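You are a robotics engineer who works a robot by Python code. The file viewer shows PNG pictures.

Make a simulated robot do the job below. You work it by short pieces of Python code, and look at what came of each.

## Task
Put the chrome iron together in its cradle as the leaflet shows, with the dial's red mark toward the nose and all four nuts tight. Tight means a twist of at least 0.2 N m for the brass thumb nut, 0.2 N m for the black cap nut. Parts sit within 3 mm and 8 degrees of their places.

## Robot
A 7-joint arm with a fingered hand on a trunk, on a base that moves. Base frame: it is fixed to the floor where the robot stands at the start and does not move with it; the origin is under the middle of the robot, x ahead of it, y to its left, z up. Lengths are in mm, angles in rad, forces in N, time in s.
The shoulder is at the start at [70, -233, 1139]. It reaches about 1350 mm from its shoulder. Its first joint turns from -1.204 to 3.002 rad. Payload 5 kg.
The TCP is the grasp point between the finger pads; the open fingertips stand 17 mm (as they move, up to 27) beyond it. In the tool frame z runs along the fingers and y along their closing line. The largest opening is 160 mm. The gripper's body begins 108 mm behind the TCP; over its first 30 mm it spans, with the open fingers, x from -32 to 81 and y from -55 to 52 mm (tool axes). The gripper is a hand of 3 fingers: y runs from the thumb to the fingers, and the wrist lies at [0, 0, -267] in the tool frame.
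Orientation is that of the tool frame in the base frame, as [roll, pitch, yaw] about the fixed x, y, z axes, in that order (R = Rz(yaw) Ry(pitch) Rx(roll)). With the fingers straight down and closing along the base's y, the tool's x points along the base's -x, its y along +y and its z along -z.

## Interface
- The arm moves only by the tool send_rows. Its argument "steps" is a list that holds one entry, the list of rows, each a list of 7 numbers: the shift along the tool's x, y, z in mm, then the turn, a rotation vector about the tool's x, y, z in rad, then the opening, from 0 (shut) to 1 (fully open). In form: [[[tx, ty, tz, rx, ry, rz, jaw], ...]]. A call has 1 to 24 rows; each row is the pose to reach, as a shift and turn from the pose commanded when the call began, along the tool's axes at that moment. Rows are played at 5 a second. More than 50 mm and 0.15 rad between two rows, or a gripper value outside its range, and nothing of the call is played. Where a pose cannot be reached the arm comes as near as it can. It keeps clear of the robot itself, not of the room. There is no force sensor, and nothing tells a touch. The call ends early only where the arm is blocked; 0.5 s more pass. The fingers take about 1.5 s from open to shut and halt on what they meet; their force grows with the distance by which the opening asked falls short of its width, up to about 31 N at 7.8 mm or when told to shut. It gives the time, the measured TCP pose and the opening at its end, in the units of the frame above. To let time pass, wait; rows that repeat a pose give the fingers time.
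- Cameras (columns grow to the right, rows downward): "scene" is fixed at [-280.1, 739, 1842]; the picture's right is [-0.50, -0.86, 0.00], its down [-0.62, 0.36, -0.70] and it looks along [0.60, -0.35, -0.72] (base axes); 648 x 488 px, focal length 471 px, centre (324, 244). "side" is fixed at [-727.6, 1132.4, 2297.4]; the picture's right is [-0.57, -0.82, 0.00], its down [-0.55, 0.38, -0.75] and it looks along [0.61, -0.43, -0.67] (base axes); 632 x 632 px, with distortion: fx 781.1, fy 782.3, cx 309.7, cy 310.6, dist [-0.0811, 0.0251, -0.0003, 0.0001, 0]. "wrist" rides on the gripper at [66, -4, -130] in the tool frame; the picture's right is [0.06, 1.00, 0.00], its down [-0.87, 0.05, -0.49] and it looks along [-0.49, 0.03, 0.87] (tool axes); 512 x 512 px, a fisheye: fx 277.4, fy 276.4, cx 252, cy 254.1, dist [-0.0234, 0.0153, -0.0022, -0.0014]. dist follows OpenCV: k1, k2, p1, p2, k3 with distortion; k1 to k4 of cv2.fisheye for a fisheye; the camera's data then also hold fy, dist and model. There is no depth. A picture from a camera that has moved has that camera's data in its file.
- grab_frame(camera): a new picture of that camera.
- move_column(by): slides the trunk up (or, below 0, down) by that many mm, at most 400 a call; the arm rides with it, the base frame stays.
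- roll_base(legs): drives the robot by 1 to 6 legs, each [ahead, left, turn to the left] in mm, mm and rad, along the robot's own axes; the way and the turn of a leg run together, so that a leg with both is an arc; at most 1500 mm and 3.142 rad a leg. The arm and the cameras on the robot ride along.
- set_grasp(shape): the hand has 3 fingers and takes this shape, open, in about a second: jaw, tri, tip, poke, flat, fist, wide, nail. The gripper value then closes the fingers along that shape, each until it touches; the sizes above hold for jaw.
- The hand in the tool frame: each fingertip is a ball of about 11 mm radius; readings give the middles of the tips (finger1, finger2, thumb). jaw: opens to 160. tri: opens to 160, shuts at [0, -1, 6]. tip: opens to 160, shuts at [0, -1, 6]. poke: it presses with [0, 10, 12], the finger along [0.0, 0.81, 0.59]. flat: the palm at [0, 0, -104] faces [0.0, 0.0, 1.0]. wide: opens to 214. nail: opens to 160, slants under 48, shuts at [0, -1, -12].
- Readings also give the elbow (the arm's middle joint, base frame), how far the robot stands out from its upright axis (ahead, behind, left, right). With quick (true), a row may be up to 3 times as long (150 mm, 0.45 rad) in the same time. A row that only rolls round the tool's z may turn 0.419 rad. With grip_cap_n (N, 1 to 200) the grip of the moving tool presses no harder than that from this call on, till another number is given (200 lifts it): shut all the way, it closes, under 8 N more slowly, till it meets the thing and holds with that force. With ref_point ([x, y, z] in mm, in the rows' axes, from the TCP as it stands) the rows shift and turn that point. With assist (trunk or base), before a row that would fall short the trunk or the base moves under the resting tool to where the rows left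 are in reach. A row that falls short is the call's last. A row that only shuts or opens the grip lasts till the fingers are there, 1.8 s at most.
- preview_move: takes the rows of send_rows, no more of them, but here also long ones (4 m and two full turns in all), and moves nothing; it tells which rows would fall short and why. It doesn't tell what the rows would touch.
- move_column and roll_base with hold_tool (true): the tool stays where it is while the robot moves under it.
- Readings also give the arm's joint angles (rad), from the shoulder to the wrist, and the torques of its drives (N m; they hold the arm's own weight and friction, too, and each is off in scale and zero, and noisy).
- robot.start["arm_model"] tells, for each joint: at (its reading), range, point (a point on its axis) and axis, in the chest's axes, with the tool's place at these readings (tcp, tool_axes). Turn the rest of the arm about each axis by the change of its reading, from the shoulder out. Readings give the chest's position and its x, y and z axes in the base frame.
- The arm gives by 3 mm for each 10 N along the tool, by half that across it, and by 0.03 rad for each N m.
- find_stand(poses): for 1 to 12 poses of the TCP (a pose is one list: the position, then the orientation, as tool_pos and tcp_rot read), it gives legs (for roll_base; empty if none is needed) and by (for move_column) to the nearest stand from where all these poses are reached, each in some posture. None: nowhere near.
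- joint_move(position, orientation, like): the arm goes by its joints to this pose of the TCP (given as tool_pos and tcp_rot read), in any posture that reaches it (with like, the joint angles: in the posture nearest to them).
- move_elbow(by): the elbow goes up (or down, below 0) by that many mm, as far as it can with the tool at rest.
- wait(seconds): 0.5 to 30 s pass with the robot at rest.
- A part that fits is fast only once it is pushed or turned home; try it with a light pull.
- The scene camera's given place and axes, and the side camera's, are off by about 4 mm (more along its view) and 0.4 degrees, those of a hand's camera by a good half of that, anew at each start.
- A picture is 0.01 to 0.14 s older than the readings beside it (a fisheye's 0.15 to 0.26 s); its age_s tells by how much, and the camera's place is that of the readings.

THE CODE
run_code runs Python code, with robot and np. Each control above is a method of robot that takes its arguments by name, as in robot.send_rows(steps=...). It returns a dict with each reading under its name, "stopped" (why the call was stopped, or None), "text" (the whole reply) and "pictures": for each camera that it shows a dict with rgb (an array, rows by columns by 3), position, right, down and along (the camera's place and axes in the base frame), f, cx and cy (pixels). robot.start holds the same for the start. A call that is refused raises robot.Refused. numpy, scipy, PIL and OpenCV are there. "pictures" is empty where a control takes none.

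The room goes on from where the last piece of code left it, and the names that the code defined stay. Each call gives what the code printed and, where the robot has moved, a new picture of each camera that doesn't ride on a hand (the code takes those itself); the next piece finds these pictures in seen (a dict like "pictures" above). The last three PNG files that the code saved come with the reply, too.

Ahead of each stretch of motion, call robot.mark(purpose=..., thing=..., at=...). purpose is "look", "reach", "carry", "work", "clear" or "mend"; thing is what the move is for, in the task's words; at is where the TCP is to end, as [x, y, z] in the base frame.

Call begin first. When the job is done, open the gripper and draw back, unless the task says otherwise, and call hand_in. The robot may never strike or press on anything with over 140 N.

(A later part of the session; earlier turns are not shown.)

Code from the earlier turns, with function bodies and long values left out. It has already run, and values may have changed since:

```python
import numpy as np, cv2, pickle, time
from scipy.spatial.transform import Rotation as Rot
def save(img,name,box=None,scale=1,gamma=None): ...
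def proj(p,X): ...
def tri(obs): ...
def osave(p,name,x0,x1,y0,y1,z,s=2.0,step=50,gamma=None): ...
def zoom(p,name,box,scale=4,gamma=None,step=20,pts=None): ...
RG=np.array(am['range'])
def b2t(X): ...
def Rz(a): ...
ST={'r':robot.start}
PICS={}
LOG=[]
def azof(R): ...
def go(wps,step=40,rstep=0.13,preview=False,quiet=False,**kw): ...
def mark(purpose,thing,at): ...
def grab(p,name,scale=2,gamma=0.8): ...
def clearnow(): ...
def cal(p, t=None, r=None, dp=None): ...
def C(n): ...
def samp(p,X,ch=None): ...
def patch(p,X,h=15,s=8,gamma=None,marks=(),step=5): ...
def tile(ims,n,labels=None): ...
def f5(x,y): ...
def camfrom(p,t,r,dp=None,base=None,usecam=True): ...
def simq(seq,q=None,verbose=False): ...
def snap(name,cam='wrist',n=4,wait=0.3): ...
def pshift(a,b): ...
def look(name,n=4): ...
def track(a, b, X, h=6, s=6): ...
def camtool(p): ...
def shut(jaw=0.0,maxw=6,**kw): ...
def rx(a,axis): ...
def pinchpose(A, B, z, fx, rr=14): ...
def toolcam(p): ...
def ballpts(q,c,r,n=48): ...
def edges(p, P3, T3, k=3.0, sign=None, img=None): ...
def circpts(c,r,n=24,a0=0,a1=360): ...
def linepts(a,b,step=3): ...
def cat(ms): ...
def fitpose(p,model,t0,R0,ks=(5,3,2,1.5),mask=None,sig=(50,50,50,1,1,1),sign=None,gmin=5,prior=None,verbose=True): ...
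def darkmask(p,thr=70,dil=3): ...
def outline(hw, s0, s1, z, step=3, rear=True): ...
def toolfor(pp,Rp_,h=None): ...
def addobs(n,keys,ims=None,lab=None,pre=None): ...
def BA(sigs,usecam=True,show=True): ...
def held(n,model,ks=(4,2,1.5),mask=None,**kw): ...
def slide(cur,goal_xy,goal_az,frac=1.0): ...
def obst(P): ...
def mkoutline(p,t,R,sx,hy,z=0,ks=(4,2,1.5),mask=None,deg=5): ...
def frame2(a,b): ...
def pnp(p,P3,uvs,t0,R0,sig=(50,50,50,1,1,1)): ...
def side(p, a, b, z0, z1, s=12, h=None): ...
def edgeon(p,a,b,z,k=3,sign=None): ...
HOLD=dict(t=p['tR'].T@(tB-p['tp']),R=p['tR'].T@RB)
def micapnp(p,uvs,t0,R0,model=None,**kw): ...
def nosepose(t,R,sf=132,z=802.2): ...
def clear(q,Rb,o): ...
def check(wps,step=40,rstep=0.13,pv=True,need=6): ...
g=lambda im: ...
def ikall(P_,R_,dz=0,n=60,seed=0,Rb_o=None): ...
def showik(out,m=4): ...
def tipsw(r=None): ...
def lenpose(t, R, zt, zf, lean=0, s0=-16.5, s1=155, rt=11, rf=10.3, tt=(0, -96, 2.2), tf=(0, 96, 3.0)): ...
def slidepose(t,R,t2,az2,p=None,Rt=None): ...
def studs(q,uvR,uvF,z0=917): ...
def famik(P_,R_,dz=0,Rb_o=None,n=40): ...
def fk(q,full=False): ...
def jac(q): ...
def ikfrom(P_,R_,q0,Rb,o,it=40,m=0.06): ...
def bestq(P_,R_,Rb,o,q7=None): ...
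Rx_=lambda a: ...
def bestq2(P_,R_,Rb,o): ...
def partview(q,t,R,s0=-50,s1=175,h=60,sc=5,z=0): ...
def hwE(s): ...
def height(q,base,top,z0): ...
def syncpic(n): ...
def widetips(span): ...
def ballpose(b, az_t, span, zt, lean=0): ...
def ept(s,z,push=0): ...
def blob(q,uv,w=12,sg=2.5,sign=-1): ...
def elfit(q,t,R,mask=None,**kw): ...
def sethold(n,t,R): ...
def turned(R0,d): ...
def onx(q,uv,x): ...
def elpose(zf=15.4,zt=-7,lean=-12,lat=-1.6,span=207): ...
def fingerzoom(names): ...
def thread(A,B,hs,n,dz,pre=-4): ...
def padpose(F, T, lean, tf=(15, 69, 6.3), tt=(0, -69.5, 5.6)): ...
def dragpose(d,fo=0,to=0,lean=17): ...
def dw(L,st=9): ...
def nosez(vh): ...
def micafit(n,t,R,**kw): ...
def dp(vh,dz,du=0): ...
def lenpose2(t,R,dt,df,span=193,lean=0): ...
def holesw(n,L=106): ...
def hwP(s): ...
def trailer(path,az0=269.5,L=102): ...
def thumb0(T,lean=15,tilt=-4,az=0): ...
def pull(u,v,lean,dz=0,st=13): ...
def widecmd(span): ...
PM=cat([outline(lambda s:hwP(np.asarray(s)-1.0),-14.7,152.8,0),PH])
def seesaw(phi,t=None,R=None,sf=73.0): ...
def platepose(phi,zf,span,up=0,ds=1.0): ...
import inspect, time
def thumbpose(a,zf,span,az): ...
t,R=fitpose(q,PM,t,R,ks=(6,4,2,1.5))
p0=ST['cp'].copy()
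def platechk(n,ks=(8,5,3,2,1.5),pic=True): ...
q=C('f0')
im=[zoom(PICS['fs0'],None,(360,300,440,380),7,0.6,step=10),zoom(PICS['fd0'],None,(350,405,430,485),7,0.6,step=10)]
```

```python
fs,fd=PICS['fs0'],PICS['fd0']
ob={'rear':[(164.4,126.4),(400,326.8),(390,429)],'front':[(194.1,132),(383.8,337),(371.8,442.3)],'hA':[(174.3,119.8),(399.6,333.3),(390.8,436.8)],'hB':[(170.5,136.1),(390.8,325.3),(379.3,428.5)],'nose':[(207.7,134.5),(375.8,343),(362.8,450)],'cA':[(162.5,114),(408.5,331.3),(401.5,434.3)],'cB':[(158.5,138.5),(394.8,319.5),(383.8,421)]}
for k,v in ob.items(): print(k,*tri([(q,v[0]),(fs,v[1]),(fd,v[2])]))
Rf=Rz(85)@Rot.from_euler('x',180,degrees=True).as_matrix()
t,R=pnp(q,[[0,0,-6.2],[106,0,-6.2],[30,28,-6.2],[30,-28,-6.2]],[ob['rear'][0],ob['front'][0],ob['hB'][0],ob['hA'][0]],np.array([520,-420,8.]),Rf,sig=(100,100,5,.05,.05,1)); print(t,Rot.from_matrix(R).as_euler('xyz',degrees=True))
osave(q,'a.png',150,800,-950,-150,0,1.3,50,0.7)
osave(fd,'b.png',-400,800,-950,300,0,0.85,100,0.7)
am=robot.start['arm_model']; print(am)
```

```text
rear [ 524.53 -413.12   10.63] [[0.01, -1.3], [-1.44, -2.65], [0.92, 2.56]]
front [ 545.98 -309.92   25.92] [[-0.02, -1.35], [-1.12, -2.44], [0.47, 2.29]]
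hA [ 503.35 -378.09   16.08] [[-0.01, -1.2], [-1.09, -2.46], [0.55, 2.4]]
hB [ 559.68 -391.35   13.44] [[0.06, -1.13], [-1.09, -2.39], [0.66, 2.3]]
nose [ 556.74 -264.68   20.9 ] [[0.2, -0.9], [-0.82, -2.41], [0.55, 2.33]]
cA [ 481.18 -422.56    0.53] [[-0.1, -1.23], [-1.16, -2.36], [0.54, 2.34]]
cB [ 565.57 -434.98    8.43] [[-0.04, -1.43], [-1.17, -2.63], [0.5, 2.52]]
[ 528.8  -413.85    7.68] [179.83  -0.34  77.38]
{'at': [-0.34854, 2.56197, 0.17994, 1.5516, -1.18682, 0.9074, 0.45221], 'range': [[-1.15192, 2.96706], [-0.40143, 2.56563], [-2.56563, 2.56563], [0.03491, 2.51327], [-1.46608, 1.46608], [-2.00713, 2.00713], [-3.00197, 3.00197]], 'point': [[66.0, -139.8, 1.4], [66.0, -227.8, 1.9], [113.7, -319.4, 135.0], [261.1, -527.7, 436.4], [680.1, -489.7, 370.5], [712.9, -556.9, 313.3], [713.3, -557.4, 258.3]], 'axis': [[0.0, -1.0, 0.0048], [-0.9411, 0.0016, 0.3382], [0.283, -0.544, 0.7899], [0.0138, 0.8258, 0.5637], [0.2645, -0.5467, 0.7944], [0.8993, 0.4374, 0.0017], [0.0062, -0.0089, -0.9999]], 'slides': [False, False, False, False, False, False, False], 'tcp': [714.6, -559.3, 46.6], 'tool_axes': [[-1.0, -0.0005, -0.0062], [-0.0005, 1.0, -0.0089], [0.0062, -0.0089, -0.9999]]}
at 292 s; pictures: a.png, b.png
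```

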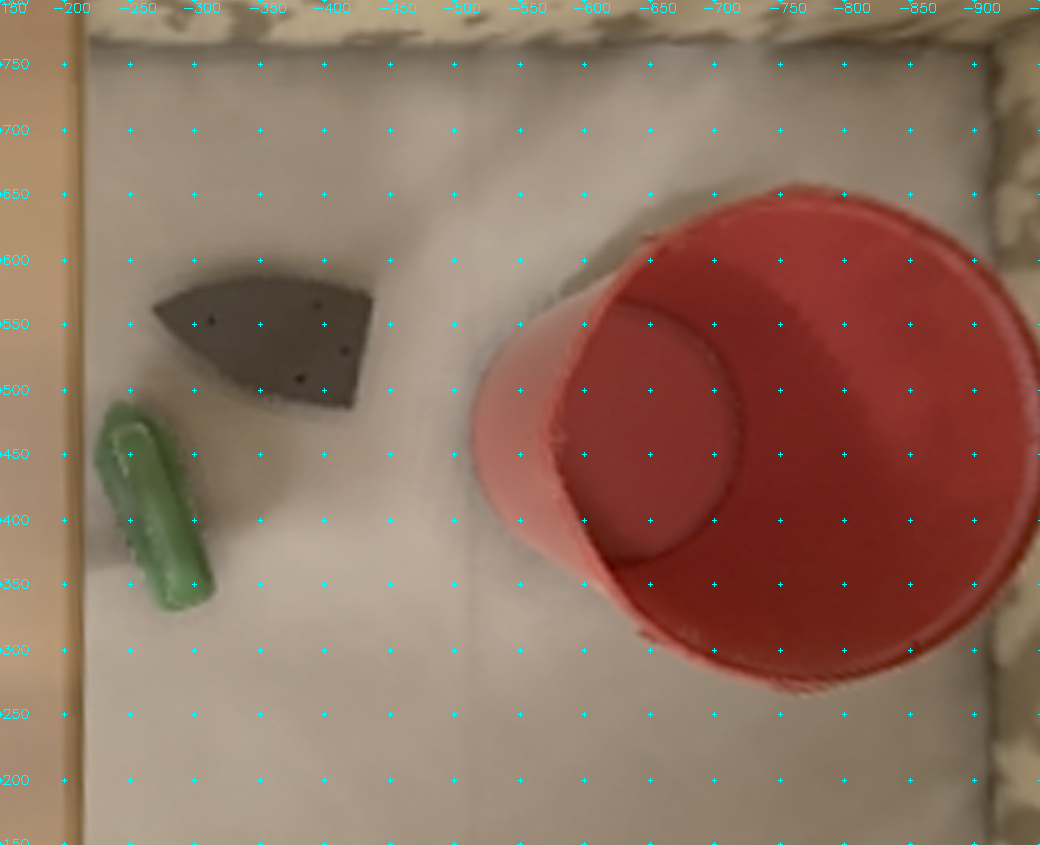

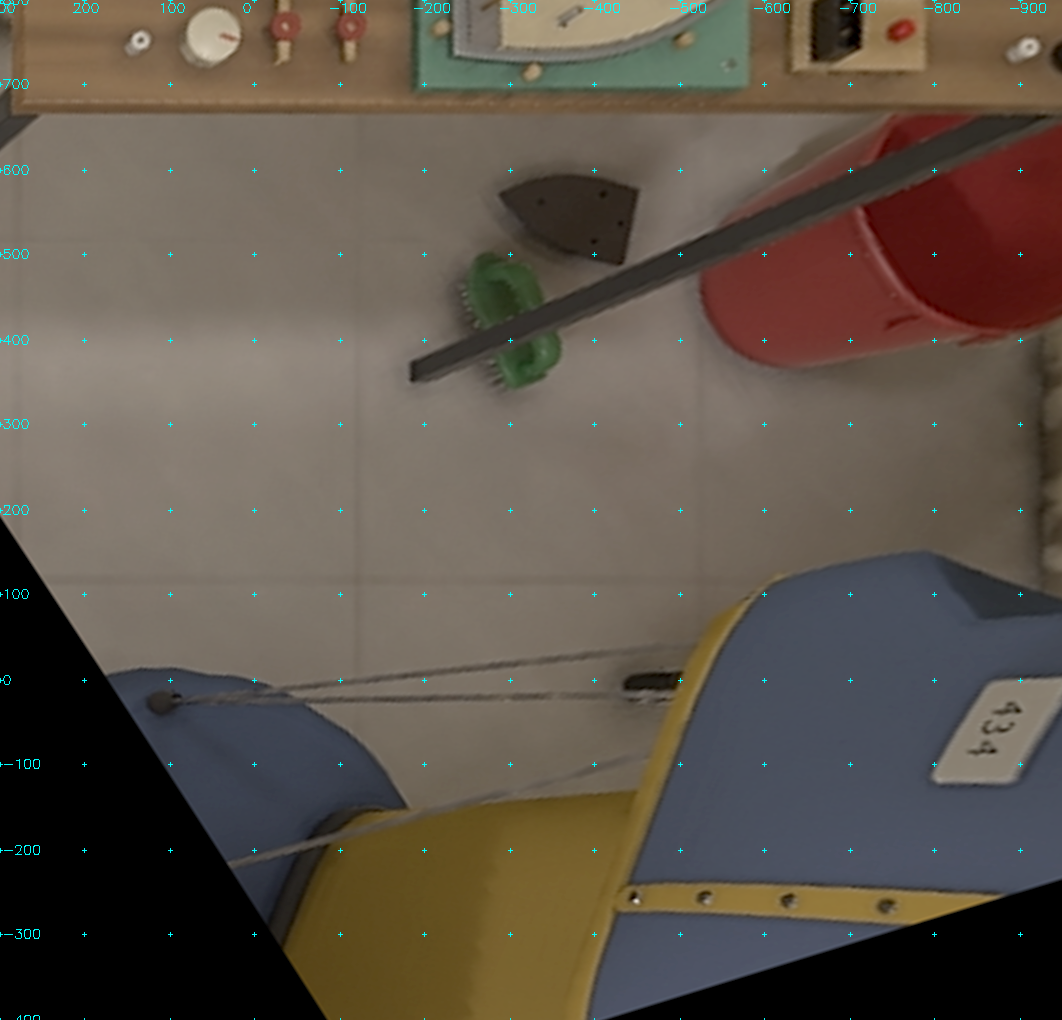

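```python
for k,p in PICS.items():
    if 'tp' in p and p.get('tips') is not None and (k[0] in 'ABMNL'): print(k,p['tp'].round(),round(azof(p['tR'])),p['tR'][:,2].round(2),p['tips'])
for r in LOG:
    if r['clock']<110: print(round(r['clock'],1),b2t(r['tool_pos']).round(),r['opening'],r['shape'],r['fingertips'],r['joint torques'])
```

```text
L1 [ 464. -788. 1173.] 163 [ 0.01  0.01 -1.  ] [[14.7, 90.5, 6.0], [-14.9, 89.4, 6.3], [-1.0, -91.8, 4.8]]
L2 [ 465. -536. 1174.] 163 [ 0.01  0.01 -1.  ] [[14.7, 90.5, 6.0], [-14.9, 89.4, 6.3], [-1.0, -91.8, 4.8]]
L3 [ 442. -380. 1099.] 305 [-0.22  0.3  -0.93] [[14.7, 90.5, 6.0], [-14.9, 89.4, 6.3], [-1.0, -91.8, 4.8]]
L4 [ 369.  359. 1150.] 184 [-0. -0. -1.] [[14.7, 90.5, 6.0], [-14.9, 89.4, 6.3], [-1.0, -91.8, 4.8]]
L5 [ 569.  226. 1293.] 180 [ 0.46  0.   -0.89] [[14.7, 90.5, 6.0], [-14.9, 89.4, 6.3], [-1.0, -91.8, 4.8]]
L6 [ 439.  150. 1050.] 190 [ 0.09  0.   -1.  ] [[14.7, 90.5, 6.0], [-14.9, 89.4, 6.3], [-1.0, -91.8, 4.8]]
L7 [479.  19. 960.] 190 [ 0.07  0.   -1.  ] [[14.7, 90.5, 6.0], [-14.9, 89.4, 6.3], [-1.0, -91.8, 4.8]]
L7b [479.  19. 960.] 190 [ 0.07  0.   -1.  ] [[14.7, 90.5, 6.0], [-14.9, 89.4, 6.3], [-1.0, -91.8, 4.8]]
A1 [ 544. -116.  925.] 178 [-0. -0. -1.] [[14.9, 77.5, 6.4], [-14.5, 77.5, 6.6], [-0.5, -79.4, 4.9]]
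A1b [ 544. -116.  925.] 178 [-0. -0. -1.] [[14.9, 77.5, 6.4], [-14.5, 77.5, 6.6], [-0.5, -79.4, 4.9]]
A2 [ 557. -110.  849.] 178 [ 0. -0. -1.] [[14.9, 77.5, 6.4], [-14.5, 77.5, 6.6], [-0.5, -79.4, 4.9]]
A3 [ 557. -112.  817.] 179 [ 0.01  0.   -1.  ] [[14.7, 75.1, 6.4], [-14.6, 75.3, 6.2], [0.8, -76.5, 5.0]]
A4 [ 555. -112.  817.] 179 [ 0.    0.01 -1.  ] [[15.2, 60.8, 6.7], [-14.7, 63.1, 6.0], [0.1, -64.9, 5.3]]
A5 [ 557. -112.  826.] 179 [ 0.    0.01 -1.  ] [[15.1, 51.7, 5.7], [-15.2, 51.8, 6.2], [-0.4, -47.0, 4.8]]
A6 [ 557. -112.  826.] 179 [ 0.    0.01 -1.  ] [[14.4, 74.1, 6.4], [-14.7, 73.6, 6.6], [1.0, -76.0, 4.4]]
A7 [ 550. -120.  890.] 274 [-0.  0. -1.] [[14.9, 80.9, 6.2], [-15.0, 80.8, 5.2], [-0.6, -82.7, 5.0]]
A8 [ 549. -119.  881.] 274 [-0.  0. -1.] [[14.9, 9.8, 6.0], [-15.2, 64.2, 5.7], [-0.5, -68.8, 5.1]]
A9 [ 548. -119.  890.] 274 [-0. -0. -1.] [[15.7, -12.6, -3.2], [-15.5, 69.2, 5.9], [0.8, -56.1, 5.1]]
A10 [ 548. -119.  890.] 274 [-0. -0. -1.] [[15.7, -12.6, -3.2], [-15.5, 69.2, 5.9], [0.8, -56.1, 5.1]]
B1 [436. 239. 917.] 6 [ 0.01 -0.01 -1.  ] [[15.7, -12.6, -3.2], [-15.5, 69.2, 5.9], [0.8, -56.1, 5.1]]
B2 [427. 235. 901.] 4 [ 0.07  0.02 -1.  ] [[14.5, 4.3, 4.3], [-15.2, 23.3, 5.8], [-0.3, -24.0, 5.5]]
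B3 [427. 235. 901.] 4 [ 0.07  0.02 -1.  ] [[14.5, 4.3, 4.3], [-15.2, 23.3, 5.8], [-0.3, -24.0, 5.5]]
B4 [412. 204. 875.] 277 [ 0.  0. -1.] [[14.3, 81.1, 7.0], [-15.5, 81.1, 7.5], [-0.2, -82.3, 4.0]]
B5 [410. 205. 828.] 277 [ 0.  0. -1.] [[15.0, 61.5, 7.8], [-14.8, 63.4, 7.2], [0.4, -63.3, 4.7]]
B6 [424. 231. 829.] 270 [ 0.   -0.01 -1.  ] [[15.0, 65.0, 5.8], [-14.9, 65.9, 5.9], [0.4, -61.9, 6.0]]
B7 [429. 233. 828.] 270 [ 0.   -0.01 -1.  ] [[15.1, 67.8, 6.8], [-14.4, 67.7, 5.7], [0.0, -60.6, 4.9]]
B8 [430. 236. 830.] 270 [-0.  0. -1.] [[15.6, 72.6, 5.6], [-15.0, 73.0, 6.5], [-0.6, -75.7, 5.3]]
Traceback (most recent call last):
  File "code172", line 2, in <module>
    if 'tp' in p and p.get('tips') is not None and (k[0] in 'ABMNL'): print(k,p['tp'].round(),round(azof(p['tR'])),p['tR'][:,2].round(2),p['tips'])
                                                                                                         ~^^^^^^
KeyError: 'tR'
at 292 s; pictures: none, as the robot has not moved
```

```python
for r in LOG:
    if 35<r['clock']<85: print(round(r['clock'],1),b2t(r['tool_pos']).round(),r['opening'],r['shape'],r['fingertips'],r['joint torques'][3:])
save(tile([zoom(PICS[k],None,(30,60,490,400),1.1,0.7,step=100) for k in('A4','A7','A8','A9','B1','B2')],2,['A4','A7','A8','A9','B1','B2']),'a.png')
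```

```text
36.4 [ 554. -111.  847.] 89.8 jaw [[15.6, 51.3, 6.1], [-15.1, 55.7, 7.5], [0.3, -56.4, 5.6]] [-9.01, -0.05, 0.02, 0.19]
37.2 [ 554. -111.  847.] 67.0 jaw [[15.0, 41.3, 5.8], [-15.3, 44.0, 6.0], [-0.1, -47.0, 5.2]] [-8.58, -0.06, -0.04, 0.14]
39.0 [ 554. -111.  847.] 123.3 jaw [[16.1, 73.0, 5.3], [-15.0, 72.4, 6.5], [-0.2, -74.5, 4.9]] [-8.72, -0.11, -0.09, 0.11]
40.1 [ 555. -112.  817.] 118.0 jaw [[15.1, 69.5, 6.8], [-14.9, 70.2, 7.0], [-0.1, -70.3, 4.0]] [-8.44, 0.1, 0.1, 0.12]
40.8 [ 555. -112.  817.] 109.7 jaw [[15.1, 63.4, 5.8], [-14.9, 64.4, 5.6], [-0.1, -66.9, 4.9]] [-7.81, -0.08, -0.09, 0.16]
41.3 [ 555. -112.  817.] 104.7 jaw [[14.6, 61.7, 5.6], [-14.9, 64.4, 5.6], [0.3, -66.1, 4.9]] [-8.29, -0.31, -0.16, 0.08]
41.8 [ 555. -112.  817.] 104.2 jaw [[15.2, 60.8, 6.7], [-15.6, 62.9, 6.7], [0.1, -64.9, 5.3]] [-8.23, -0.03, -0.28, 0.14]
42.3 [ 555. -112.  817.] 103.1 jaw [[15.2, 60.8, 6.7], [-14.7, 63.1, 6.0], [0.1, -64.9, 5.3]] [-8.23, -0.19, -0.19, 0.18]
42.9 [ 555. -112.  817.] 103.1 jaw [[15.2, 60.8, 6.7], [-14.7, 63.1, 6.0], [0.1, -64.9, 5.3]] [-8.1, -0.21, -0.08, 0.21]
43.9 [ 557. -112.  826.] 85.7 jaw [[15.1, 51.7, 5.7], [-15.2, 54.2, 6.3], [-0.8, -54.7, 4.7]] [-8.52, -0.18, -0.14, 0.14]
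44.5 [ 557. -112.  826.] 76.9 jaw [[15.1, 51.7, 5.7], [-15.2, 51.8, 6.2], [-0.4, -47.0, 4.8]] [-8.44, 0.11, -0.01, 0.25]
45.6 [ 557. -112.  826.] 127.7 jaw [[14.4, 74.1, 6.4], [-14.7, 73.6, 6.6], [1.0, -76.0, 4.4]] [-8.65, 0.02, -0.04, 0.17]
46.1 [ 557. -112.  826.] 127.6 jaw [[14.4, 74.1, 6.4], [-14.7, 73.6, 6.6], [1.0, -76.0, 4.4]] [-9.02, 0.0, 0.03, 0.1]
49.5 [ 550. -119.  890.] 139.9 jaw [[14.9, 80.9, 6.2], [-15.0, 80.8, 5.2], [0.2, -81.9, 4.8]] [-10.2, -0.03, -0.23, 0.21]
50.0 [ 550. -120.  890.] 139.9 jaw [[14.9, 80.9, 6.2], [-15.0, 80.8, 5.2], [-0.6, -82.7, 5.0]] [-10.44, -0.03, -0.13, 0.26]
51.1 [ 548. -119.  882.] 128.4 jaw [[14.4, 75.4, 6.1], [-15.6, 75.7, 5.6], [0.0, -75.3, 4.6]] [-10.72, 0.04, -0.15, 0.17]
52.4 [ 549. -119.  881.] 103.0 jaw [[14.9, 56.3, 5.7], [-15.2, 64.2, 5.7], [-0.5, -68.8, 5.1]] [-11.1, 0.12, -0.19, 0.13]
53.0 [ 549. -119.  881.] 96.7 jaw [[15.5, 47.2, 6.2], [-15.2, 64.2, 5.7], [-0.5, -68.8, 5.1]] [-11.35, 0.1, -0.15, 0.14]
53.5 [ 549. -119.  881.] 91.6 jaw [[15.0, 39.9, 5.9], [-15.2, 64.2, 5.7], [-0.5, -68.8, 5.1]] [-11.27, -0.02, -0.13, 0.14]
54.0 [ 549. -119.  881.] 88.3 jaw [[15.3, 33.2, 5.6], [-15.2, 64.2, 5.7], [-0.5, -68.8, 5.1]] [-10.37, 0.07, -0.11, 0.15]
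54.5 [ 549. -119.  881.] 84.4 jaw [[14.7, 24.6, 5.6], [-15.2, 64.2, 5.7], [-0.5, -68.8, 5.1]] [-10.47, 0.06, -0.26, 0.06]
55.0 [ 549. -119.  881.] 80.5 jaw [[14.6, 17.9, 6.4], [-15.2, 64.2, 5.7], [-0.5, -68.8, 5.1]] [-10.34, 0.05, -0.15, 0.22]
55.5 [ 549. -119.  881.] 76.6 jaw [[14.9, 9.8, 6.0], [-15.2, 64.2, 5.7], [-0.5, -68.8, 5.1]] [-10.6, 0.15, -0.14, 0.14]
56.6 [ 548. -119.  891.] 69.7 jaw [[15.7, -12.6, -3.2], [-15.5, 69.2, 5.9], [0.8, -56.1, 5.1]] [-11.95, 0.02, -0.13, 0.18]
57.1 [ 548. -119.  890.] 69.7 jaw [[15.7, -12.6, -3.2], [-15.5, 69.2, 5.9], [0.8, -56.1, 5.1]] [-11.3, -0.07, -0.1, 0.21]
57.6 [ 548. -119.  890.] 69.7 jaw [[15.7, -12.6, -3.2], [-15.5, 69.2, 5.9], [0.8, -56.1, 5.1]] [-11.36, -0.04, -0.07, 0.12]
62.9 [436. 239. 917.] 69.7 jaw [[15.7, -12.6, -3.2], [-15.5, 69.2, 5.9], [0.8, -56.1, 5.1]] [-12.64, -0.1, 0.06, 0.15]
63.4 [436. 239. 917.] 69.7 jaw [[15.7, -12.6, -3.2], [-15.5, 69.2, 5.9], [0.8, -56.1, 5.1]] [-12.35, -0.07, -0.09, 0.08]
64.5 [428. 237. 905.] 32.8 jaw [[15.7, -12.6, -3.2], [-14.5, 32.1, 4.2], [-0.4, -26.8, 0.9]] [-10.2, -0.14, 0.13, 0.16]
65.1 [427. 235. 901.] 16.4 jaw [[14.5, 4.3, 4.3], [-15.2, 23.3, 5.8], [-0.3, -24.0, 5.5]] [-10.39, 0.05, -0.34, 0.04]
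70.3 [412. 204. 876.] 140.8 jaw [[14.3, 81.1, 7.0], [-15.5, 81.1, 7.5], [-0.2, -82.3, 4.0]] [-9.82, 0.06, -0.03, 0.17]
70.8 [412. 204. 875.] 140.8 jaw [[14.3, 81.1, 7.0], [-15.5, 81.1, 7.5], [-0.2, -82.3, 4.0]] [-9.74, -0.05, -0.05, 0.22]
72.1 [410. 205. 828.] 123.1 jaw [[15.3, 69.8, 7.5], [-15.2, 69.9, 7.3], [0.1, -72.4, 4.2]] [-9.0, 0.07, 0.06, 0.16]
73.3 [410. 205. 828.] 105.5 jaw [[15.0, 61.5, 7.8], [-14.8, 63.4, 7.2], [0.4, -63.3, 4.7]] [-9.52, 0.14, -0.4, 0.22]
73.8 [410. 205. 828.] 104.9 jaw [[15.0, 61.5, 7.8], [-14.8, 63.4, 7.2], [0.4, -63.3, 4.7]] [-9.15, 0.09, -0.42, 0.17]
74.3 [410. 205. 828.] 104.9 jaw [[15.0, 61.5, 7.8], [-14.8, 63.4, 7.2], [0.4, -63.3, 4.7]] [-8.88, 0.08, -0.37, 0.13]
75.8 [424. 231. 829.] 106.7 jaw [[15.0, 65.0, 5.8], [-14.9, 65.9, 5.9], [0.4, -61.9, 6.0]] [-12.45, 1.79, -2.48, 0.0]
76.3 [424. 231. 829.] 106.9 jaw [[15.0, 65.0, 5.8], [-14.9, 65.9, 5.9], [0.4, -61.9, 6.0]] [-13.41, 1.6, -2.43, 0.16]
77.2 [428. 233. 828.] 108.4 jaw [[14.6, 66.5, 6.0], [-15.9, 66.2, 6.0], [0.0, -60.6, 4.9]] [-15.61, 1.7, -3.13, 0.18]
77.7 [429. 233. 828.] 108.8 jaw [[15.1, 67.8, 6.8], [-14.4, 67.7, 5.7], [0.0, -60.6, 4.9]] [-14.48, 1.65, -2.9, 0.24]
78.4 [430. 235. 829.] 109.5 jaw [[15.5, 69.0, 6.3], [-14.1, 68.8, 5.8], [-0.1, -59.1, 6.0]] [-16.2, 2.15, -3.96, 0.21]
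79.2 [431. 237. 830.] 120.3 jaw [[14.8, 74.0, 6.2], [-15.0, 73.0, 6.5], [0.6, -73.3, 5.3]] [-8.78, 0.11, -0.11, 0.22]
79.7 [430. 236. 830.] 125.6 jaw [[15.6, 72.6, 5.6], [-15.0, 73.0, 6.5], [-0.6, -75.7, 5.3]] [-9.33, -0.04, -0.05, 0.17]
83.2 [504. 549. 905.] 125.5 jaw [[14.7, 71.5, 6.6], [-14.9, 71.7, 7.2], [0.5, -74.4, 5.1]] [-10.98, -0.02, -0.08, 0.05]
83.7 [504. 549. 905.] 124.4 jaw [[14.7, 71.5, 6.6], [-14.9, 71.7, 7.2], [0.2, -74.9, 4.6]] [-11.06, 0.05, -0.12, 0.22]
at 292 s; pictures: a.png
```

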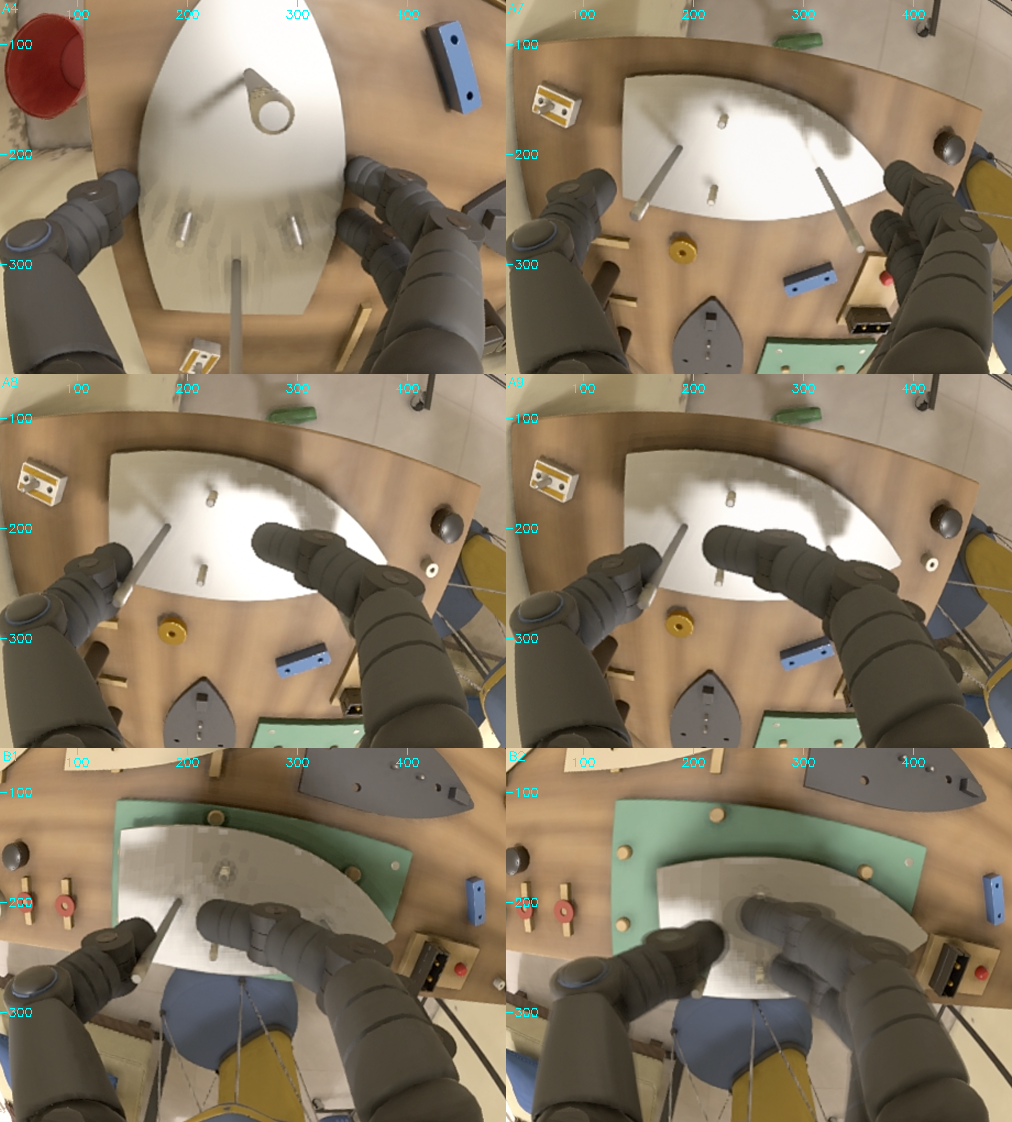

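```python
def fingerview(n,x,y0,y1,z0=-90,z1=30,s=5,gamma=0.5):
    qq=toolcam(PICS[n]); ys=y0+(np.arange(int((y1-y0)*s))+.5)/s; zs=z0+(np.arange(int((z1-z0)*s))+.5)/s
    G=np.stack(np.broadcast_arrays(np.full((1,1),float(x)),ys[None,:],zs[:,None]),-1); uv=proj(qq,G.reshape(-1,3)).reshape(len(zs),len(ys),2).astype(np.float32)
    o=cv2.remap(qq['rgb'],uv[...,0],uv[...,1],cv2.INTER_CUBIC); o=np.ascontiguousarray((255*(o/255.)**gamma).astype(np.uint8))
    for y in range(int(np.ceil(y0/10)*10),int(y1),10):
        for z in range(z0,z1,10): cv2.drawMarker(o,(int((y-y0)*s),int((z-z0)*s)),(0,255,255),cv2.MARKER_CROSS,5,1)
        if y%20==0: cv2.putText(o,str(y),(int((y-y0)*s)-10,24),0,0.4,(0,255,255),1)
    for z in range(z0,z1,10): cv2.putText(o,str(z),(0,int((z-z0)*s)+4),0,0.4,(0,255,255),1)
    for tp_ in PICS[n]['tips']: cv2.circle(o,(int((tp_[1]-y0)*s),int((tp_[2]-z0)*s)),2,(255,0,255),-1)
    return o
for k,p in PICS.items():
    if p.get('tips') is not None and 'tR' in p and k[0] in 'MNnrem': print(k,p['tips'])
save(tile([fingerview('A5',15,25,110,s=4),fingerview('A4',15,25,110,s=4),fingerview('p5',15,35,120,s=4),fingerview('A5',0,-110,-25,s=4),fingerview('A4',0,-110,-25,s=4),fingerview('p5',0,-120,-35,s=4)],3),'a.png')
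```

```text
M1 [[14.7, 71.5, 6.6], [-14.9, 71.7, 7.2], [0.2, -74.9, 4.6]]
M2 [[14.9, 4.5, 5.3], [-15.4, 47.8, 6.1], [0.4, -53.1, 4.3]]
M3 [[14.9, 45.8, 6.8], [-14.9, 49.2, 6.1], [0.1, -51.0, 5.2]]
M4 [[15.0, 62.4, 6.1], [-15.5, 62.9, 5.9], [0.0, -64.9, 5.1]]
N1 [[15.3, 32.2, -12.1], [-15.4, 33.0, -11.9], [-0.2, -34.1, -12.4]]
M5 [[14.6, 99.0, 2.1], [-14.6, 98.0, 2.1], [0.2, -99.4, -0.1]]
M6 [[14.6, 92.0, 4.9], [-14.3, 91.8, 4.2], [0.0, -97.1, 2.3]]
M7 [[14.4, 78.4, 8.3], [-15.1, 79.5, 6.9], [0.1, -84.8, 7.1]]
M8 [[15.1, 103.1, -2.6], [-14.3, 103.2, -2.2], [-0.3, -104.3, -3.5]]
M9 [[15.2, 53.6, 5.9], [-15.1, 54.5, 6.7], [-0.5, -55.7, 5.4]]
M10 [[14.6, 32.9, -11.9], [-15.1, 33.0, -12.5], [-0.8, -34.8, -13.4]]
n0 [[14.6, 32.9, -11.9], [-15.1, 33.0, -12.5], [-0.8, -34.8, -13.4]]
n1 [[14.6, 32.9, -11.9], [-15.1, 33.0, -12.5], [-0.8, -34.8, -13.4]]
n2 [[15.4, 19.5, -12.9], [-15.1, 22.4, -11.3], [-0.2, -21.1, -12.8]]
n3 [[15.3, 119.5, -11.8], [-15.4, 119.3, -12.6], [0.0, -119.5, -14.9]]
n4 [[15.1, 100.8, 0.7], [-15.0, 101.2, 0.5], [-0.4, -103.9, -2.0]]
n5 [[14.2, 93.7, 4.2], [-15.0, 92.2, 4.8], [-0.1, -96.5, 1.6]]
n6 [[14.2, 93.7, 4.2], [-15.0, 92.2, 4.8], [-0.1, -96.5, 1.6]]
n7 [[14.9, 100.8, 1.4], [-14.7, 99.1, 1.0], [0.3, -101.0, -0.2]]
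n8 [[15.6, 94.6, 4.6], [-14.8, 94.7, 3.3], [0.7, -95.7, 1.8]]
n9 [[15.6, 94.6, 4.6], [-15.2, 94.6, 3.9], [0.7, -95.7, 1.8]]
n10 [[14.8, 95.2, 4.9], [-15.2, 94.6, 3.9], [0.3, -95.8, 2.4]]
n11 [[14.4, 94.4, 3.8], [-15.2, 94.6, 3.9], [0.6, -97.0, 1.8]]
n12 [[14.7, 95.0, 4.4], [-15.2, 94.6, 3.9], [0.5, -96.1, 2.6]]
n13 [[15.0, 102.5, -2.5], [-15.0, 104.3, -3.0], [0.1, -104.7, -4.0]]
r0 [[15.1, 114.3, -8.9], [-15.0, 114.7, -10.3], [-0.6, -116.5, -11.7]]
r1 [[15.1, 114.3, -8.9], [-15.0, 114.7, -10.3], [-0.6, -116.5, -11.7]]
e0 [[15.0, 118.4, -12.1], [-14.7, 118.5, -12.2], [0.2, -119.6, -14.8]]
e1 [[15.4, 104.3, -2.1], [-14.9, 104.9, -1.5], [-0.6, -107.1, -3.6]]
e2 [[15.4, 104.3, -2.1], [-15.3, 103.3, -3.0], [0.0, -106.1, -3.2]]
e3 [[15.4, 104.3, -2.1], [-15.3, 103.3, -3.0], [0.0, -106.1, -3.2]]
e4 [[15.9, 108.1, -4.8], [-14.8, 107.9, -5.0], [0.4, -110.4, -7.1]]
e5 [[14.5, 102.2, -0.9], [-15.5, 103.0, -2.8], [0.1, -103.7, -4.2]]
e6 [[15.1, 96.0, 1.4], [-14.5, 97.9, 1.6], [0.2, -94.3, 3.0]]
e7 [[14.8, 100.0, 1.2], [-14.9, 98.7, 1.2], [0.0, -101.2, 0.0]]
e8 [[15.9, 108.6, -6.4], [-15.0, 108.8, -4.9], [-0.2, -109.7, -7.2]]
e9 [[14.8, 103.0, -2.1], [-15.4, 103.8, -3.1], [-0.2, -104.4, -3.8]]
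e10 [[14.8, 103.0, -2.1], [-16.0, 104.7, -1.9], [0.0, -105.0, -3.1]]
e11 [[14.8, 103.0, -2.1], [-16.0, 104.7, -1.9], [0.0, -105.0, -3.1]]
e12 [[15.0, 103.2, -1.3], [-16.0, 104.7, -1.9], [0.0, -105.0, -3.1]]
e13 [[15.0, 103.2, -1.3], [-16.0, 104.7, -1.9], [0.0, -105.0, -3.1]]
e14 [[14.8, 113.5, -9.1], [-14.6, 114.2, -9.3], [-0.1, -114.8, -11.3]]
m0 [[14.8, 65.5, 7.3], [-14.7, 67.2, 6.8], [0.2, -67.9, 6.2]]
m1 [[15.5, 68.1, 7.5], [-14.7, 68.0, 6.2], [0.1, -69.5, 5.5]]
m2 [[15.4, 67.0, 6.3], [-14.6, 65.3, 7.0], [0.3, -69.4, 4.9]]
m3 [[15.1, 110.9, -7.5], [-15.2, 111.2, -8.3], [0.4, -115.2, -12.0]]
m4 [[15.1, 110.9, -7.5], [-15.2, 111.2, -8.3], [-0.1, -112.5, -10.2]]
m5 [[15.1, 110.9, -7.5], [-15.2, 111.2, -8.3], [0.3, -112.9, -10.0]]
m6 [[15.1, 110.9, -7.5], [-15.2, 111.2, -8.3], [0.4, -111.8, -8.4]]
m7 [[15.1, 110.9, -7.5], [-15.2, 111.2, -8.3], [1.1, -113.1, -9.9]]
m8 [[15.0, 103.5, -1.0], [-14.2, 103.3, -1.9], [0.3, -104.3, -3.0]]
m9 [[14.8, 98.5, 1.1], [-15.3, 99.0, 1.1], [0.9, -100.5, 0.0]]
m10 [[15.3, 95.0, 3.1], [-14.9, 94.8, 3.8], [-0.3, -98.2, 1.7]]
m11 [[14.2, 94.9, 4.5], [-14.9, 94.8, 3.8], [-0.7, -97.5, 1.8]]
m12 [[14.2, 94.9, 4.5], [-15.7, 95.5, 3.5], [-0.7, -97.5, 1.8]]
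m13 [[14.2, 94.9, 4.5], [-15.7, 95.5, 3.5], [-0.7, -97.5, 1.8]]
m14 [[14.8, 108.4, -6.1], [-15.1, 110.1, -6.1], [-0.1, -110.8, -8.3]]
at 292 s; pictures: a.png
```

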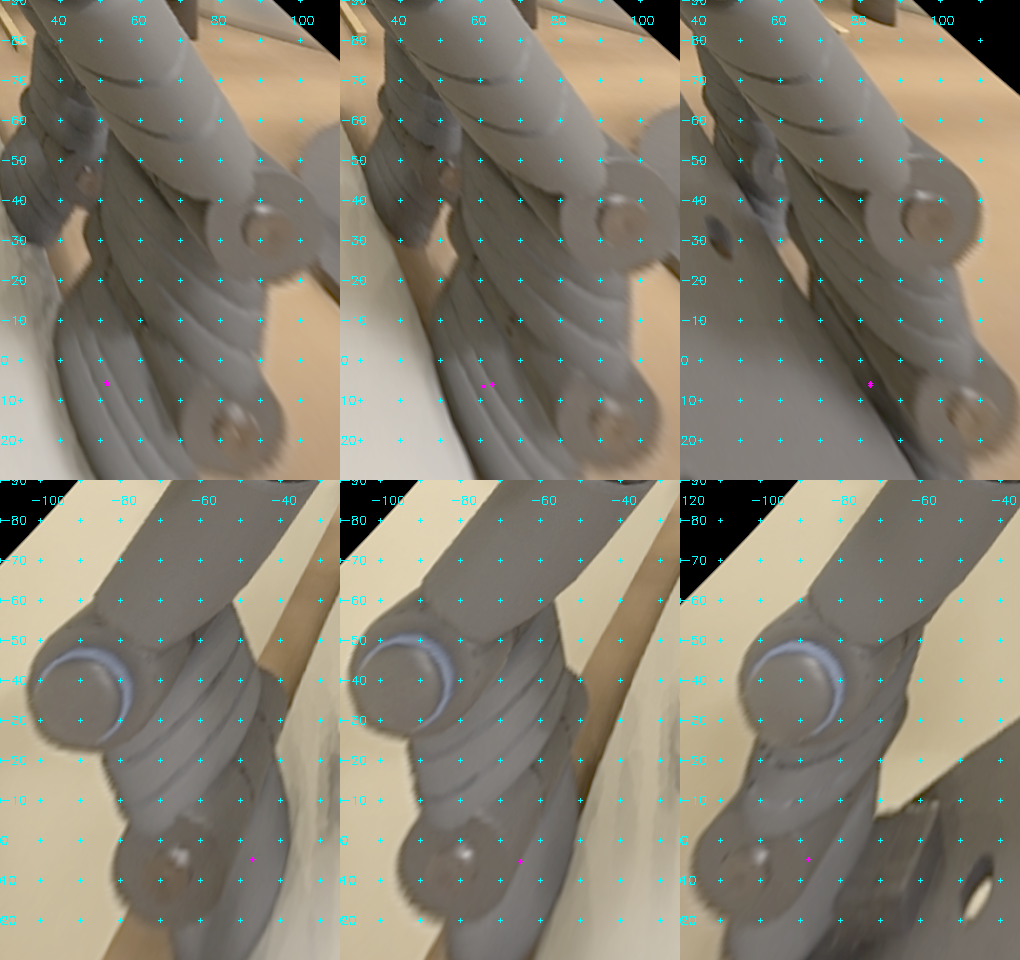

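```python
save(tile([fingerview('A5',26,25,110,s=4),fingerview('A4',26,25,110,s=4),fingerview('p5',26,35,120,s=4),fingerview('A5',13,-110,-25,s=4),fingerview('A4',13,-110,-25,s=4),fingerview('p5',13,-120,-35,s=4)],3),'a.png')
save(tile([fingerview('p8',26,35,120,s=4),fingerview('B2',26,-10,75,s=4),fingerview('n2',26,0,85,s=4),fingerview('p8',13,-120,-35,s=4),fingerview('B2',13,-85,0,s=4),fingerview('n2',13,-85,0,s=4)],3),'b.png')
```

```text
at 292 s; pictures: a.png, b.png
```

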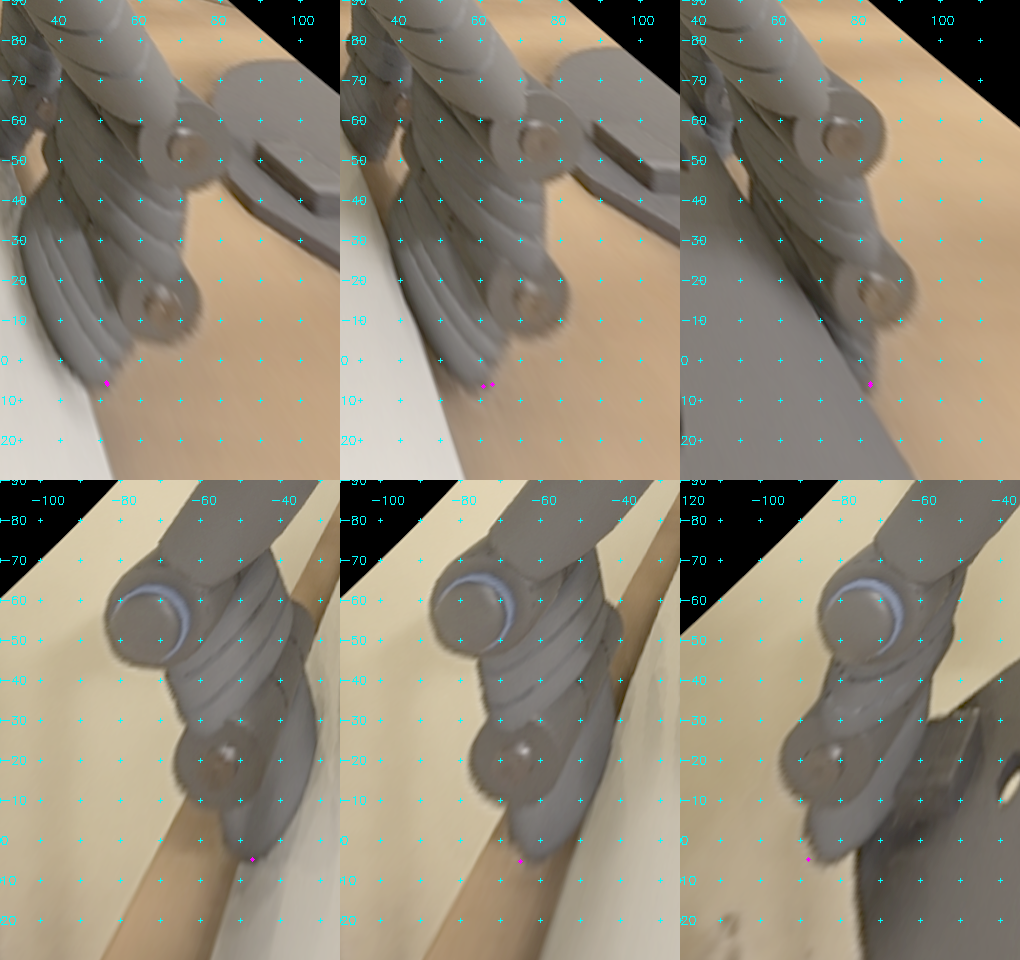

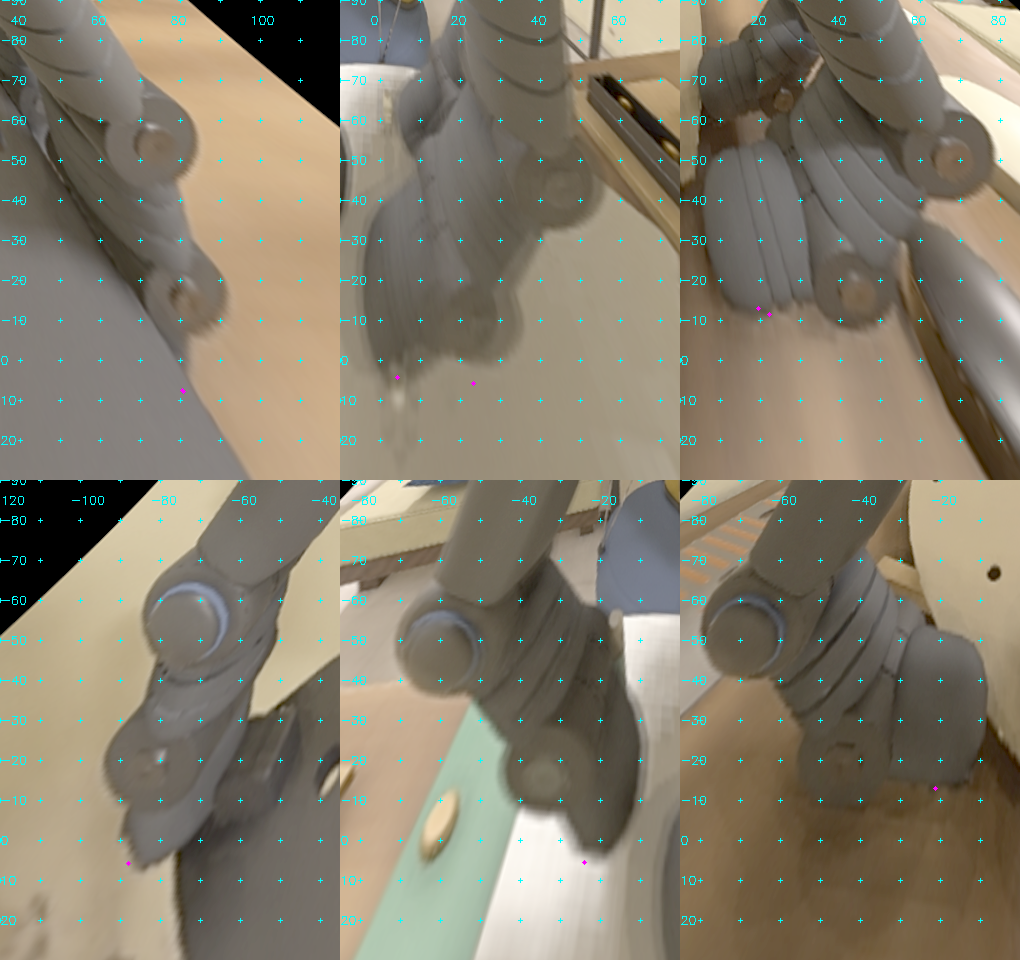

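```python
zoom(fs,'a.png',(330,200,648,488),3.2,0.6,step=20)
zoom(fd,'b.png',(330,280,632,632),3.0,0.6,step=20)
save(tile([zoom(PICS[k],None,(0,0,512,512),1.0,0.7,step=100) for k in('W0','L1','L2','L3')],2,['W0','L1','L2','L3']),'c.png')
s=np.arange(-14,150,10.); print(np.c_[s,hwP(s),np.degrees(np.arctan((hwP(s+.5)-hwP(s-.5))))].round(1).tolist())
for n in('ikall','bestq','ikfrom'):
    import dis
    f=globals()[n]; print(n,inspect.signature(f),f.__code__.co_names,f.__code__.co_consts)
print(RG)
```

```text
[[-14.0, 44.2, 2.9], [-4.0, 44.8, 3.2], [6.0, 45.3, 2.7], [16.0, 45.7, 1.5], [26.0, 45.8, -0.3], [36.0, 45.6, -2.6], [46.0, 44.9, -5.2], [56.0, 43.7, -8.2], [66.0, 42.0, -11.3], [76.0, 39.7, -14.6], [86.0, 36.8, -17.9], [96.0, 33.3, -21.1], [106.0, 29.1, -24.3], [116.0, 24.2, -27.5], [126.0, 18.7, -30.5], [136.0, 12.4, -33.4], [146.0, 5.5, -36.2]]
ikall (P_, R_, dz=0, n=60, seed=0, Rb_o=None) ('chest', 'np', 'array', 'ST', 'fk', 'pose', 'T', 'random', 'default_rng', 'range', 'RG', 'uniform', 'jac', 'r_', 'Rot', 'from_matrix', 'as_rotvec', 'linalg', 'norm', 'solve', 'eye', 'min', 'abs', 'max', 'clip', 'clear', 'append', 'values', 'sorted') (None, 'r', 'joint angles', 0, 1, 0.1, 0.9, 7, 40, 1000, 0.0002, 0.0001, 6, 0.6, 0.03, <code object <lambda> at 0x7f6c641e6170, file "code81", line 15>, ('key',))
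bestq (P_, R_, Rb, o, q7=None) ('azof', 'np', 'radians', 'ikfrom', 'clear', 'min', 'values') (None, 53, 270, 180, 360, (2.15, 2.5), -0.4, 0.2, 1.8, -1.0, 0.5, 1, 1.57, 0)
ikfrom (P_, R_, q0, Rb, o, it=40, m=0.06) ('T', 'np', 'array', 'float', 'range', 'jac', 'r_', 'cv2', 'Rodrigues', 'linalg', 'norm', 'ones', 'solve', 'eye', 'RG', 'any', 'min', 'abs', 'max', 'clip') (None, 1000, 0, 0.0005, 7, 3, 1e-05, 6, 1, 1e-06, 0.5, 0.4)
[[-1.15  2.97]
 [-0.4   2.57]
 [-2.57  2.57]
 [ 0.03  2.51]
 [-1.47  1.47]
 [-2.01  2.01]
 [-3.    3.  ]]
at 292 s; pictures: a.png, b.png, c.png
```

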